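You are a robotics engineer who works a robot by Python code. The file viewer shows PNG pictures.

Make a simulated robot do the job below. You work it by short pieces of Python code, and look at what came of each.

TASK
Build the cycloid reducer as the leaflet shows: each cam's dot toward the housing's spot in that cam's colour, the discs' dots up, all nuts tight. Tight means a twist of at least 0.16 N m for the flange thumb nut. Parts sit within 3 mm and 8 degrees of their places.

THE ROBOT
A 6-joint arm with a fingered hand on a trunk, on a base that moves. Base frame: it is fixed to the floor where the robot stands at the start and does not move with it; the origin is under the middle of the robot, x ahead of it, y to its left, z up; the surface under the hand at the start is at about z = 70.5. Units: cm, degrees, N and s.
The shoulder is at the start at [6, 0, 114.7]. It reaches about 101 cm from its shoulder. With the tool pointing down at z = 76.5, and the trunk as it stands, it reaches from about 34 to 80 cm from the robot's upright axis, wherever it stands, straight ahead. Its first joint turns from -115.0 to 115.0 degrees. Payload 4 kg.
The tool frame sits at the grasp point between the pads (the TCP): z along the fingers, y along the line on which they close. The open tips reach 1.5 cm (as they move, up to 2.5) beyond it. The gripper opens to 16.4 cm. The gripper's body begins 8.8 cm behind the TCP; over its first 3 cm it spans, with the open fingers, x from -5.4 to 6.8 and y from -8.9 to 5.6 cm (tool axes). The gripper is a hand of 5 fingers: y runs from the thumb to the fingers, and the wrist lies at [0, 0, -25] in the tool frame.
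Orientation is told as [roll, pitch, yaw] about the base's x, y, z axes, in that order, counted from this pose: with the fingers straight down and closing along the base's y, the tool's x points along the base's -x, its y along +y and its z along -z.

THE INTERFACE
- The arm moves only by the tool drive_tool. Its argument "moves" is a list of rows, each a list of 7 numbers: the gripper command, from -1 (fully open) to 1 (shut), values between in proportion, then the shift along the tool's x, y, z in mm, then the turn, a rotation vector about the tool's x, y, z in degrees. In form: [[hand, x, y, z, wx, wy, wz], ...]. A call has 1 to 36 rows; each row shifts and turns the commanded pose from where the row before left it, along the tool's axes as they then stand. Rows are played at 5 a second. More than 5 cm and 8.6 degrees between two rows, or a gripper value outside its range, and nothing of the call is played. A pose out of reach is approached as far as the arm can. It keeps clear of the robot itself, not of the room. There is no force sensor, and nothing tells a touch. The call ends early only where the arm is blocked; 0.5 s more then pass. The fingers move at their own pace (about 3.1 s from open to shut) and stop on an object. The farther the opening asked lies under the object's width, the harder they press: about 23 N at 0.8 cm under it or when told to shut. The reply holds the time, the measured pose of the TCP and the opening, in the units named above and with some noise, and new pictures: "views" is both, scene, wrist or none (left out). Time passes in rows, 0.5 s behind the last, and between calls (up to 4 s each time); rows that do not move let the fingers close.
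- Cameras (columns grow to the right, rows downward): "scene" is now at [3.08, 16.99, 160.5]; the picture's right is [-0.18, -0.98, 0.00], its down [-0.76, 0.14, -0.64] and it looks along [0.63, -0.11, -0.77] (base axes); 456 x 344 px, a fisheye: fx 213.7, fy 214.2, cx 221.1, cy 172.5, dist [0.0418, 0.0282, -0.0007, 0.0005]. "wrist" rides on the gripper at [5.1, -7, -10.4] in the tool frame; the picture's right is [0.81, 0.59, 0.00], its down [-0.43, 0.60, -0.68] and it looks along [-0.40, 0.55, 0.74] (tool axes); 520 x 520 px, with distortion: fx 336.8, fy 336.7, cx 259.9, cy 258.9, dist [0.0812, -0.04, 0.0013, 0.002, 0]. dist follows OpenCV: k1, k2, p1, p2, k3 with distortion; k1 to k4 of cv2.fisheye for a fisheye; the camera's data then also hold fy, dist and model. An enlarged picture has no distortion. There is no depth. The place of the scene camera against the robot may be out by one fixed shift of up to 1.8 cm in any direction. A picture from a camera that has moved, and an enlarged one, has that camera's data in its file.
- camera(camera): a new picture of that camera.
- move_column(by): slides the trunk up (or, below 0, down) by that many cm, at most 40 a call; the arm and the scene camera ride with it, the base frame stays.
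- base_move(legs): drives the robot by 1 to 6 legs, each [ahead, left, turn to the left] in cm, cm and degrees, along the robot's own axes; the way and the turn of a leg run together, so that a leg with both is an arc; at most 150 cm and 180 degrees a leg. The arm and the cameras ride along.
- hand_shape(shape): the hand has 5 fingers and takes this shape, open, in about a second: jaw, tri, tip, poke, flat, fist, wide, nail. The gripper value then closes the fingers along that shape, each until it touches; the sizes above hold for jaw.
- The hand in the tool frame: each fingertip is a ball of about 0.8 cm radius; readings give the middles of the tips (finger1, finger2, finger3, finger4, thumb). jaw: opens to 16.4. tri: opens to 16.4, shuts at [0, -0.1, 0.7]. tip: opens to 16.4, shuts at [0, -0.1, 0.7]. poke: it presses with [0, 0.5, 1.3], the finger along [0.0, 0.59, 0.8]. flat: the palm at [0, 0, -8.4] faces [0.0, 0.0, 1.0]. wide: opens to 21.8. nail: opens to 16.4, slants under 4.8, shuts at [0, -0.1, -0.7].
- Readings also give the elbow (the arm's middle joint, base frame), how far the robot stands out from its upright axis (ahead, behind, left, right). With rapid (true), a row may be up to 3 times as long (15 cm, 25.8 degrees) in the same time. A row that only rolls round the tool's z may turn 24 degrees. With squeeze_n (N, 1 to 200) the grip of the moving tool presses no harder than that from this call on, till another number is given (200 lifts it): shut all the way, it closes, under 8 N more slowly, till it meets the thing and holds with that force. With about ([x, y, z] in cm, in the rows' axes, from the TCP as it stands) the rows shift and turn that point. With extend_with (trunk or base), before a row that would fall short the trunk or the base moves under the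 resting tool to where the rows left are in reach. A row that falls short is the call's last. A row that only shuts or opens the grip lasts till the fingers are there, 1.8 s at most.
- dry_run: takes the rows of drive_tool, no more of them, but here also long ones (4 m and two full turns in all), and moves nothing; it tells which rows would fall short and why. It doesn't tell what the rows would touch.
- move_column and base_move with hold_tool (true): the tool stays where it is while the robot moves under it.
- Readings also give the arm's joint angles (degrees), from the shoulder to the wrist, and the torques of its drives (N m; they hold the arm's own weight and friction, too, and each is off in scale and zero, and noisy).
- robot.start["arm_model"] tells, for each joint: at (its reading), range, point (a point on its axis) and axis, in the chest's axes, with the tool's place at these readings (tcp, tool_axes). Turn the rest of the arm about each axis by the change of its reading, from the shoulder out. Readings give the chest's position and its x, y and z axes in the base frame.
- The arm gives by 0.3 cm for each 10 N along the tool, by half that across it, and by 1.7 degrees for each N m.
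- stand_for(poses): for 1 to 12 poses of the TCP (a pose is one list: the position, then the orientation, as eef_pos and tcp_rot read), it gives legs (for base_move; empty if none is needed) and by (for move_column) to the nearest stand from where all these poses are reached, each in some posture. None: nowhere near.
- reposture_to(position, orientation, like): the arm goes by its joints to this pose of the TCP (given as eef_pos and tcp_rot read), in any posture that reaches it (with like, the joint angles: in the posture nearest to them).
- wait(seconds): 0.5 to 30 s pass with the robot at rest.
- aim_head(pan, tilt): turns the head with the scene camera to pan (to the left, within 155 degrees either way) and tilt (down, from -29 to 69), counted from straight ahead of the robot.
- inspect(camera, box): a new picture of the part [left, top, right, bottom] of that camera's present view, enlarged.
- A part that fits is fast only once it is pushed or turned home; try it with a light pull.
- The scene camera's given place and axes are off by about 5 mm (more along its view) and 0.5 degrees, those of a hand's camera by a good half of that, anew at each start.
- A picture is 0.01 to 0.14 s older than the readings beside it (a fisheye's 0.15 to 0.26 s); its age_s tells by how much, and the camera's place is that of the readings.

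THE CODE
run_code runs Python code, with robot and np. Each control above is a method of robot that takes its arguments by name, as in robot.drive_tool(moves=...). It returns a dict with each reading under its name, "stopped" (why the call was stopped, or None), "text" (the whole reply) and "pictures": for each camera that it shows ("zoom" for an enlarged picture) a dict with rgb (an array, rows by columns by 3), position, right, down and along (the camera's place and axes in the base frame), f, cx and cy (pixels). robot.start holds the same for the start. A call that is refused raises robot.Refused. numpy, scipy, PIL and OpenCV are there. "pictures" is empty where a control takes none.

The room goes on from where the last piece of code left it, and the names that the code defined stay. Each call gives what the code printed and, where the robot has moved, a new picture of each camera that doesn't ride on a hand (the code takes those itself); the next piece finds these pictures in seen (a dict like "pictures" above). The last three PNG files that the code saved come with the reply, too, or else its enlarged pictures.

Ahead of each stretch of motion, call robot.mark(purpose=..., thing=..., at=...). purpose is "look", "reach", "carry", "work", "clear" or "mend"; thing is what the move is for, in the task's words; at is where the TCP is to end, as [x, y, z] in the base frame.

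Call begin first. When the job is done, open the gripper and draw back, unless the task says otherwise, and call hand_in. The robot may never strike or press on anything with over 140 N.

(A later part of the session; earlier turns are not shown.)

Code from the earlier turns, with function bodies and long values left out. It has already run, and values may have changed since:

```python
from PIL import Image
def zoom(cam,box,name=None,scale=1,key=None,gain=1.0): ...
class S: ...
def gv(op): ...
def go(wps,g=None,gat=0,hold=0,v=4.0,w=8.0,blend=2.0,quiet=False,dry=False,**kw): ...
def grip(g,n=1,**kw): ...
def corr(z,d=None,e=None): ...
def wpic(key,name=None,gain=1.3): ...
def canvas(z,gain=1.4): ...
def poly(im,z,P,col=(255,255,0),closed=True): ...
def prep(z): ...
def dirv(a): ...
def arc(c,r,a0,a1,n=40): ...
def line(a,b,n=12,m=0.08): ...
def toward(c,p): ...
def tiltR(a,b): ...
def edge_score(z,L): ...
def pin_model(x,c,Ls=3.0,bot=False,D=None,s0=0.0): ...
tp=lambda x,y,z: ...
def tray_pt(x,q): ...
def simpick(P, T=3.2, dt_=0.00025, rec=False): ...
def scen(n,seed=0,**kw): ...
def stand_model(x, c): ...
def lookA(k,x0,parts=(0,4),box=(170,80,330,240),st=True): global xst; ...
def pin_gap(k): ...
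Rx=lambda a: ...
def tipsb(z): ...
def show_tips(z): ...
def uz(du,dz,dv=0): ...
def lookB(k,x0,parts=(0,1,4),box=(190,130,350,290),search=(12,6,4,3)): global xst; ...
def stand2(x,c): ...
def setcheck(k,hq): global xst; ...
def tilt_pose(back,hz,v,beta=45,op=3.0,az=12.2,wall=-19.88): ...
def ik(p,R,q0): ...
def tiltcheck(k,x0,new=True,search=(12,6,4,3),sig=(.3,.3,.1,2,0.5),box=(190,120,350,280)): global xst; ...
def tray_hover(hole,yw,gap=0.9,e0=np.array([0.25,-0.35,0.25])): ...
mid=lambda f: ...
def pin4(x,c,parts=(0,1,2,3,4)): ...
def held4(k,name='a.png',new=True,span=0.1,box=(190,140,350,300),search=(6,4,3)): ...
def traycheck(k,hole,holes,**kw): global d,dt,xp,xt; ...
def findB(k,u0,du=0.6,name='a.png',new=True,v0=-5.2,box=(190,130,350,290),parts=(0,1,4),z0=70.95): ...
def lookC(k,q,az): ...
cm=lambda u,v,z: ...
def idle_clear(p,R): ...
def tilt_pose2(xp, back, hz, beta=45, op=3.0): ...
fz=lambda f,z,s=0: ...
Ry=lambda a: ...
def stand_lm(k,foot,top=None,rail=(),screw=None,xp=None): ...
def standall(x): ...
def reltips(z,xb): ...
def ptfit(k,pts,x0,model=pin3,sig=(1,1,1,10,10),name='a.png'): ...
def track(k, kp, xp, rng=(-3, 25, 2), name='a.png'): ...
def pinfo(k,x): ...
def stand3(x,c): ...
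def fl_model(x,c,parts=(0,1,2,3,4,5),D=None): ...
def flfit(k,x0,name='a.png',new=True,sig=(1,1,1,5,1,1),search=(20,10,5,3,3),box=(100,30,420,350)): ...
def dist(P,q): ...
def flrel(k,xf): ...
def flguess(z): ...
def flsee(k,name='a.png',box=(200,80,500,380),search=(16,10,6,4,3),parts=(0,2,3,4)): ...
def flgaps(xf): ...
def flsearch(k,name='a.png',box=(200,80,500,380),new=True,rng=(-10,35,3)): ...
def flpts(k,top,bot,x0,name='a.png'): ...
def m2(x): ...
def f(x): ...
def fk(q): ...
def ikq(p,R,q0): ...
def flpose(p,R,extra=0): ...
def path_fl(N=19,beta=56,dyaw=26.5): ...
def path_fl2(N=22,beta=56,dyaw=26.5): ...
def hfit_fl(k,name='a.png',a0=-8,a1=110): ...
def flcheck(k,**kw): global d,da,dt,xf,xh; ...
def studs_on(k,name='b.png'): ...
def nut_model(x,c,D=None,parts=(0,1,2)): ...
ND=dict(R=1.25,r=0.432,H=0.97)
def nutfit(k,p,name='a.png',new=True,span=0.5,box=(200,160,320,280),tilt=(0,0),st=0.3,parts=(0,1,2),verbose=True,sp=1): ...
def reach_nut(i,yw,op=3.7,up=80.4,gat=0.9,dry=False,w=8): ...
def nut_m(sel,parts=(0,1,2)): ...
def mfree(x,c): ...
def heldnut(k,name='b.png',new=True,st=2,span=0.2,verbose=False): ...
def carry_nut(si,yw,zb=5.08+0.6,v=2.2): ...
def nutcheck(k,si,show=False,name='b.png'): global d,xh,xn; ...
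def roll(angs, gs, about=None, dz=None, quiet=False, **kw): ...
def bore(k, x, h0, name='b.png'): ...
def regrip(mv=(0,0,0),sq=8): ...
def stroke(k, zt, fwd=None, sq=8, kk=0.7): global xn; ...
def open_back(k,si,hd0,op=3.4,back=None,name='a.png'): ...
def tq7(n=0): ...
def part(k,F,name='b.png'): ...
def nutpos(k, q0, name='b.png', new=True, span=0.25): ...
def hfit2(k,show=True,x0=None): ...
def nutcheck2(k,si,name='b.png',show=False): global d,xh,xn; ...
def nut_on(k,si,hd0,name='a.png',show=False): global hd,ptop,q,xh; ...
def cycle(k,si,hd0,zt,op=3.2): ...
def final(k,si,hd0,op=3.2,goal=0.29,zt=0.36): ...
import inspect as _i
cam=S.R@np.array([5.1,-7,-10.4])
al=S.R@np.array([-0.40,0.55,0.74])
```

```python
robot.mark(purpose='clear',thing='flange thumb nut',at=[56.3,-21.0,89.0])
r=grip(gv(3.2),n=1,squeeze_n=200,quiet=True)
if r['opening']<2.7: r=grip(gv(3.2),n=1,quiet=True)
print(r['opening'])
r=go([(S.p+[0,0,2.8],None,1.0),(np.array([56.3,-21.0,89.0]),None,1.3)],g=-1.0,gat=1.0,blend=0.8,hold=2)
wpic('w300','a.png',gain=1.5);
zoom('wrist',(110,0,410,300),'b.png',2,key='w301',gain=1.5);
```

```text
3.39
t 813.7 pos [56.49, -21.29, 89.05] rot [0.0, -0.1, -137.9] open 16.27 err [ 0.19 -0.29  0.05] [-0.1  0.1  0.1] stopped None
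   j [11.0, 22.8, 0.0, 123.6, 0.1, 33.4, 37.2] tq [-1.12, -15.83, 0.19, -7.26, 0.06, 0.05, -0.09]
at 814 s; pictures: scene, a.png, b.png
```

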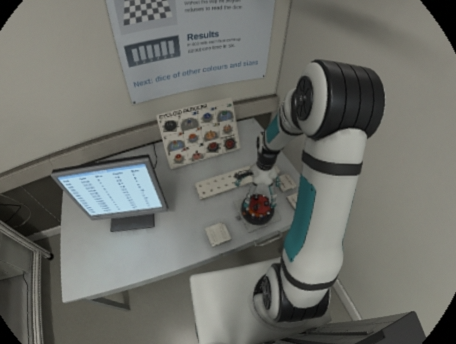

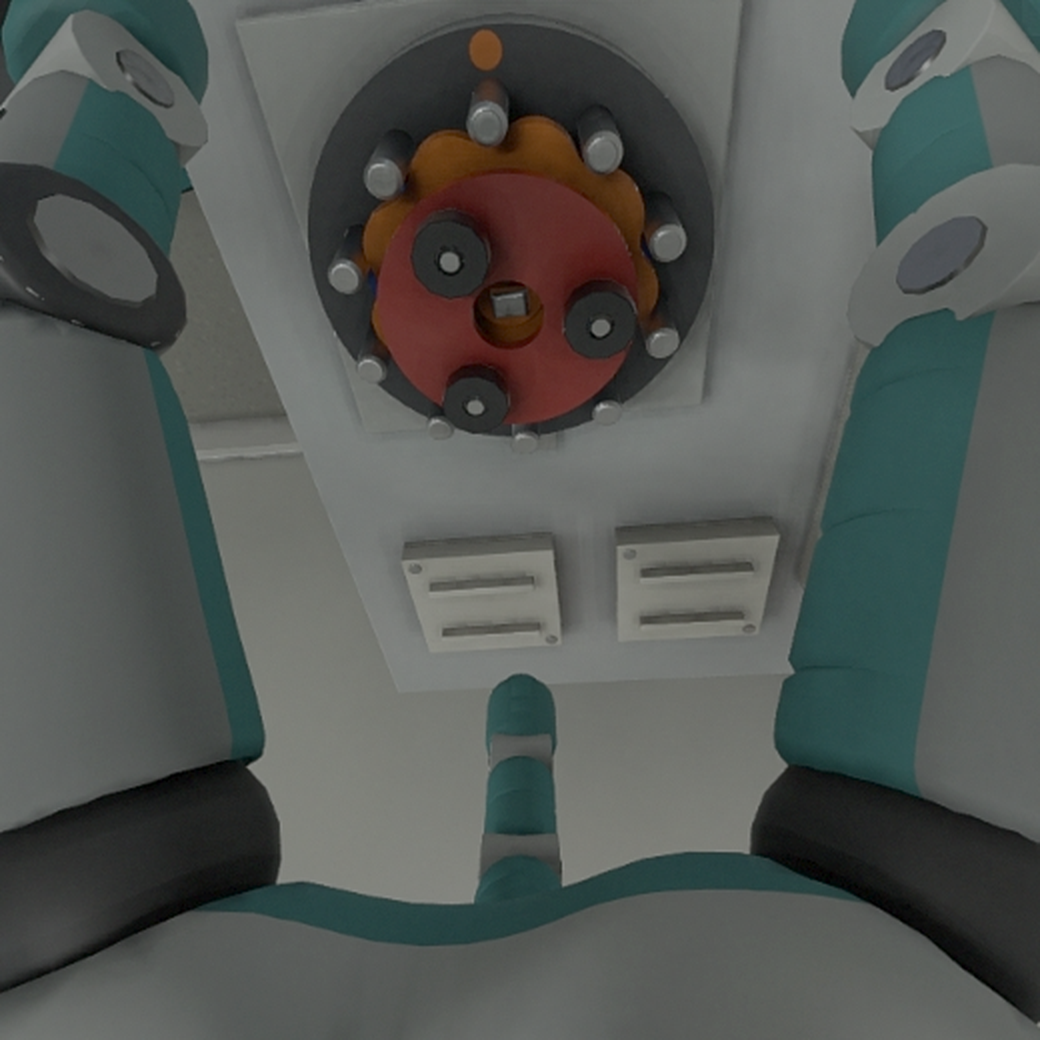

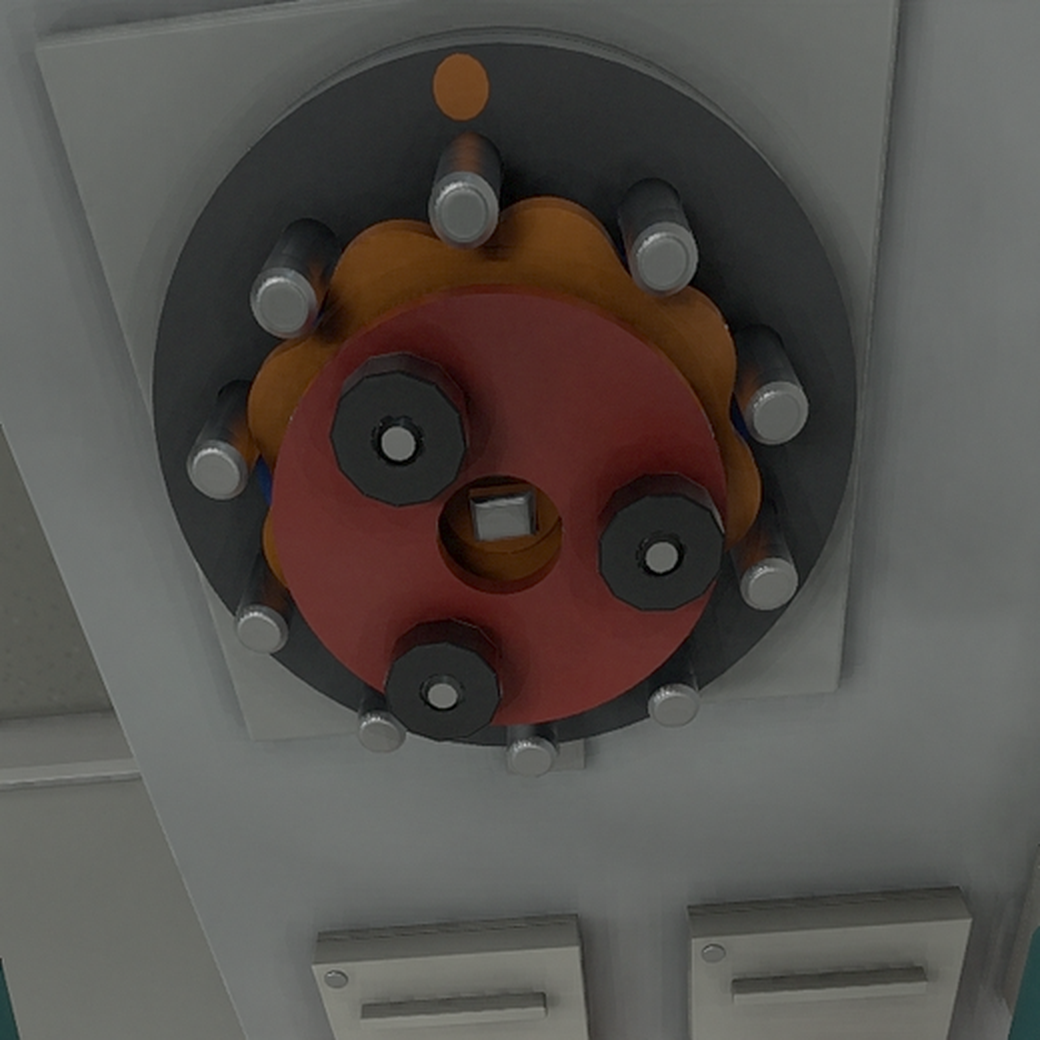

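```python
z=prep(zoom('wrist',(140,0,380,240),None,2,key='w302'));z['teal']=np.zeros_like(z['teal']);c=corr(z)
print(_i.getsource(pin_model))
def m(x,c):
    T=tiltR(x[4],x[5]);L=[arc(x[:3]+T@(3.08*dirv(x[3]+90+120*i)+[0,0,5.075]),0.295,0,360,30) for i in range(3)]
    A=toward(c,x[:3])
    return L+[arc(x[:3],RH,A-120,A+120,100)] if 'RH' in globals() else L
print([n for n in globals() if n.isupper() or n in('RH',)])
zoom('scene',(150,90,310,250),'c.png',2,key='s303',gain=1.2);
xh=hfit2('w303',show=True);print(xh.round(3))
```

```text
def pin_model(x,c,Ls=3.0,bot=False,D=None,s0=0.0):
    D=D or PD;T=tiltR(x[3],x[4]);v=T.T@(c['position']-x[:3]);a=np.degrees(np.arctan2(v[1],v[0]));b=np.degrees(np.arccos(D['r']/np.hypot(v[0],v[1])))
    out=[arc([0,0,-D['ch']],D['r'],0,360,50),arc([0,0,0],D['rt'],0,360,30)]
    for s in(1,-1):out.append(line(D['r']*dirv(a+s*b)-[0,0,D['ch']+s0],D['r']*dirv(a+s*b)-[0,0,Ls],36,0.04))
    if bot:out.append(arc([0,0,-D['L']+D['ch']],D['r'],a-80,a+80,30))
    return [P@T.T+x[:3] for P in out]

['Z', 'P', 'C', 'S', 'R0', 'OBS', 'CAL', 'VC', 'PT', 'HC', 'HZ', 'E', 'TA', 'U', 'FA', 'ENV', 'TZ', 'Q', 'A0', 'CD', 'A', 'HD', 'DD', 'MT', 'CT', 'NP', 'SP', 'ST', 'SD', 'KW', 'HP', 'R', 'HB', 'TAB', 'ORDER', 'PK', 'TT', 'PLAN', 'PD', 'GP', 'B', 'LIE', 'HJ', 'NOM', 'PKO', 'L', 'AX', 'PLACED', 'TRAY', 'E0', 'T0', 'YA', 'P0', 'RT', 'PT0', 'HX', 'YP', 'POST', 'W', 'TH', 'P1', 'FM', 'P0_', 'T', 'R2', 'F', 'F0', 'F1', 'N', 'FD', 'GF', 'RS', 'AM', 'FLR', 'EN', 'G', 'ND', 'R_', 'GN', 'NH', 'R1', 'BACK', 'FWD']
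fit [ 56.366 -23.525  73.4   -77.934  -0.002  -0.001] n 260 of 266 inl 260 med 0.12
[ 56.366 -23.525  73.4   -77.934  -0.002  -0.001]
at 814 s; pictures: c.png, a.png
```

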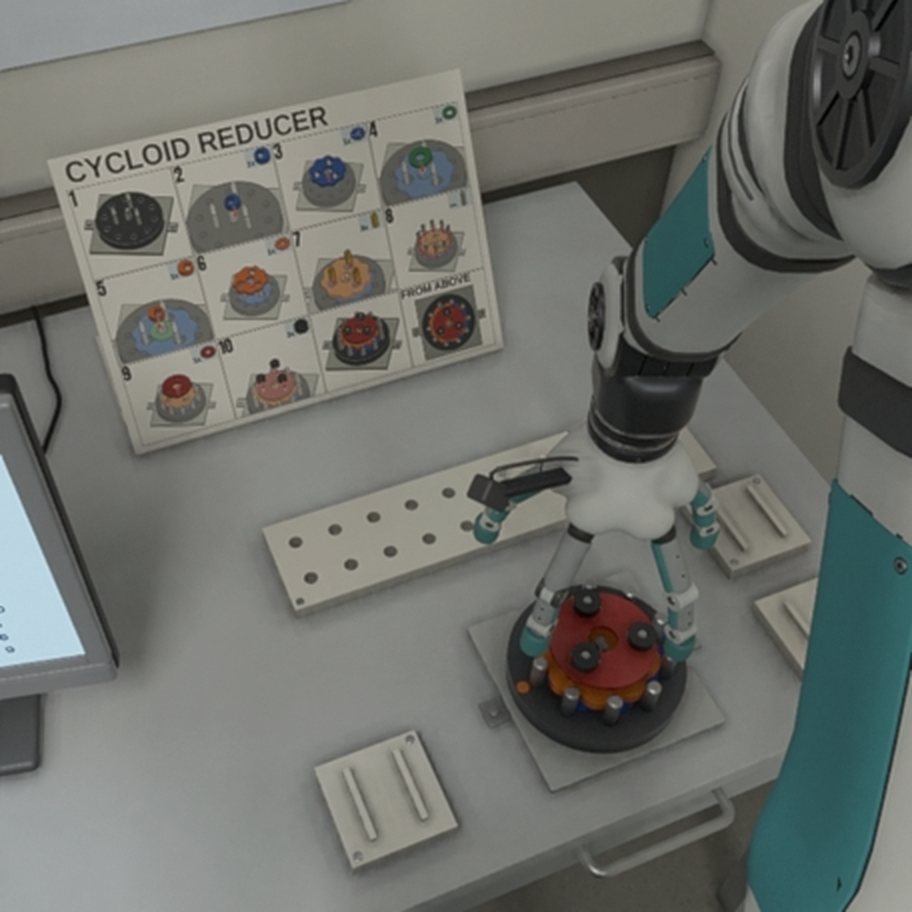

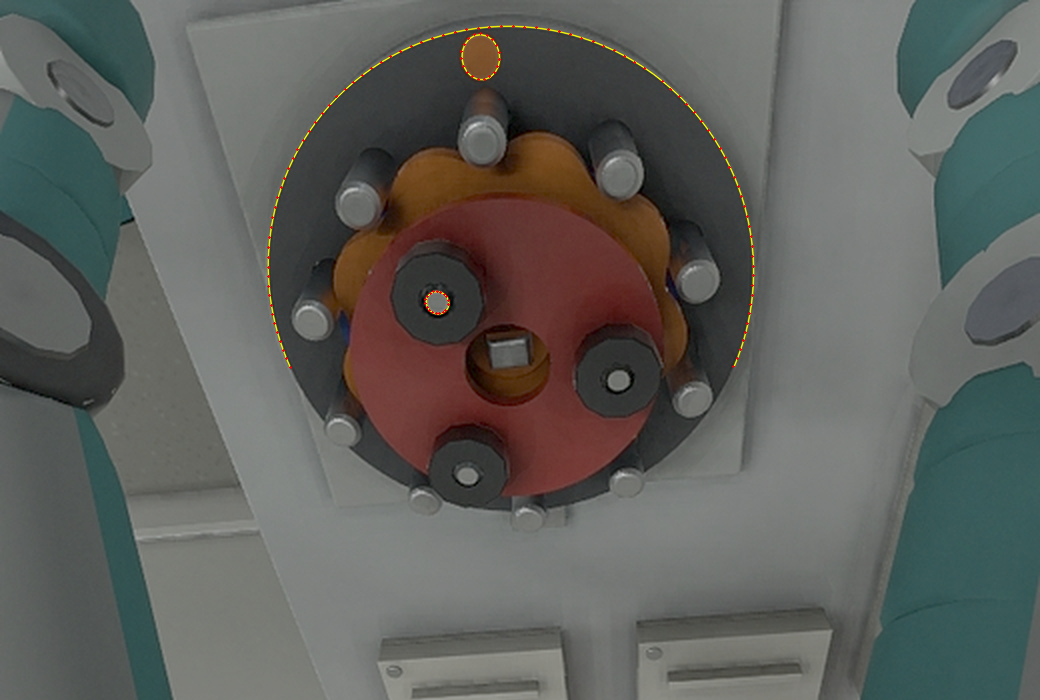

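```python
z=prep(zoom('wrist',(150,20,360,230),None,2,key='w304'));z['teal']=np.zeros_like(z['teal']);c=corr(z)
im=canvas(c,1.6);T=tiltR(*xh[4:])
for hh in range(10):
    c0=xh[:3]+T@(5.77*dirv(xh[3]+36*hh));m=lambda x,c:pin_model(np.r_[x,0,0],c)[:2];best=(-1,None)
    for h_ in np.arange(3.0,4.2,0.025):
        for s in np.arange(-0.16,0.161,0.025):
            y=c0+[0,0,h_]+s*np.array(c['right']);sc=edge_score(z,m(y,c))
            if sc>best[0]:best=(sc,y)
    print('pin',hh,(best[1]-c0).round(2))
    for P_ in m(best[1],c):poly(im,c,P_,(255,255,0),False)
for si in range(3):
    s0=xh[:3]+T@(3.08*dirv(xh[3]+90+120*si));best=(-1,None)
    for h_ in np.arange(4.7,5.5,0.02):
        for s in np.arange(-0.1,0.11,0.025):
            for an in np.arange(0,30,2):
                p=s0+[0,0,h_]+s*np.array(c['right']);V=[p+ND['R']*dirv(an+30*i)-[0,0,0.04] for i in range(13)]
                L_=[line(V[i]*0.9+V[i+1]*0.1,V[i]*0.1+V[i+1]*0.9,6) for i in range(12)];sc=edge_score(z,L_)
                if sc>best[0]:best=(sc,p,an,L_)
    print('nut',si,(best[1]-s0).round(2),best[2])
    for P_ in best[3]:poly(im,c,P_,(0,255,0),False)
Image.fromarray(im).save('b.png')
```

```text
pin 0 [0.04 0.   3.42]
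pin 1 [0.01 0.   3.4 ]
pin 2 [-0.03 -0.    3.53]
pin 3 [-0.01 -0.    3.5 ]
pin 4 [0.01 0.   3.22]
pin 5 [-0.06 -0.01  3.28]
pin 6 [-0.06 -0.01  3.45]
pin 7 [0.01 0.   3.4 ]
pin 8 [-0.03 -0.    3.35]
pin 9 [0.04 0.   3.5 ]
nut 0 [0. 0. 5.] 24
nut 1 [-0.02 -0.    4.92] 0
nut 2 [0.   0.   5.04] 26
at 814 s; pictures: b.png
```

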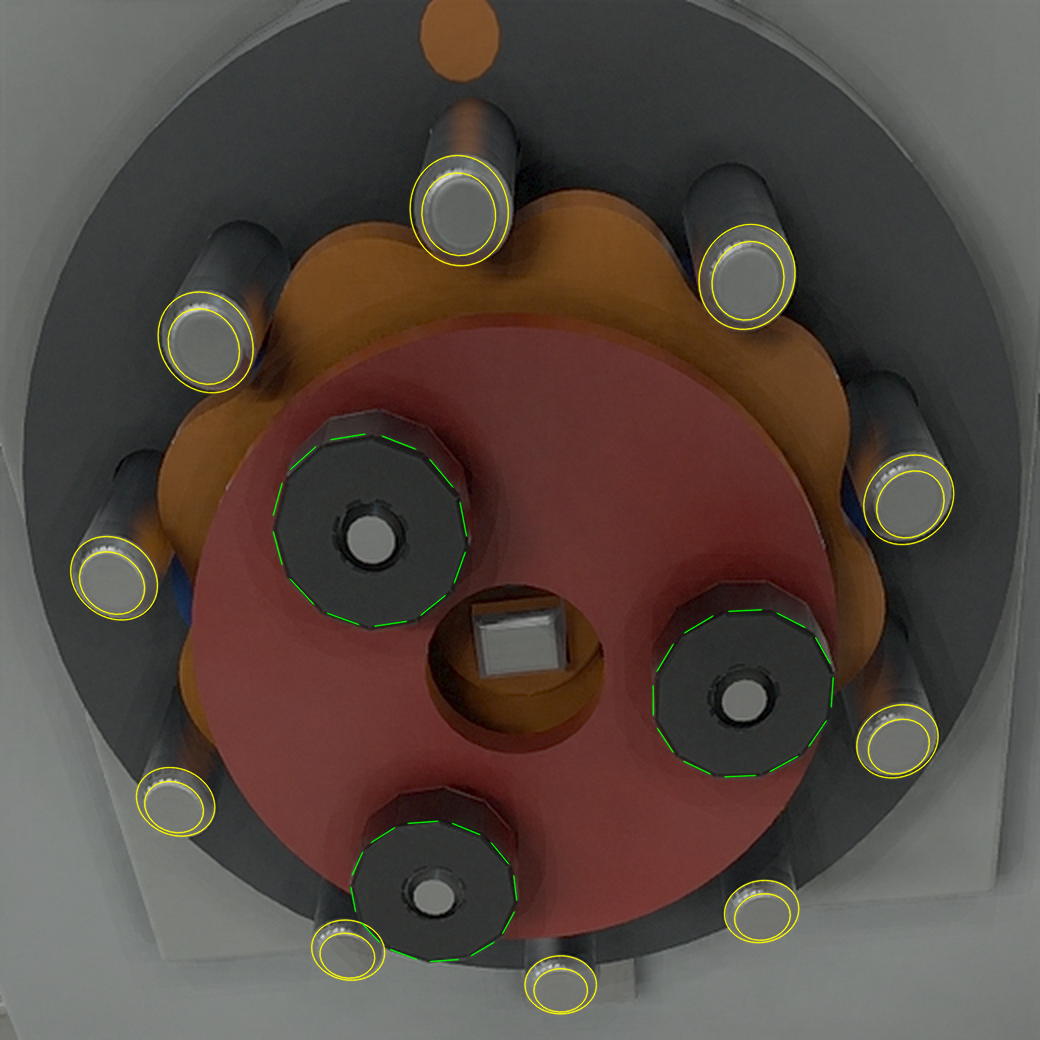

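Request:
hand_in()

```text
Handed in.
```

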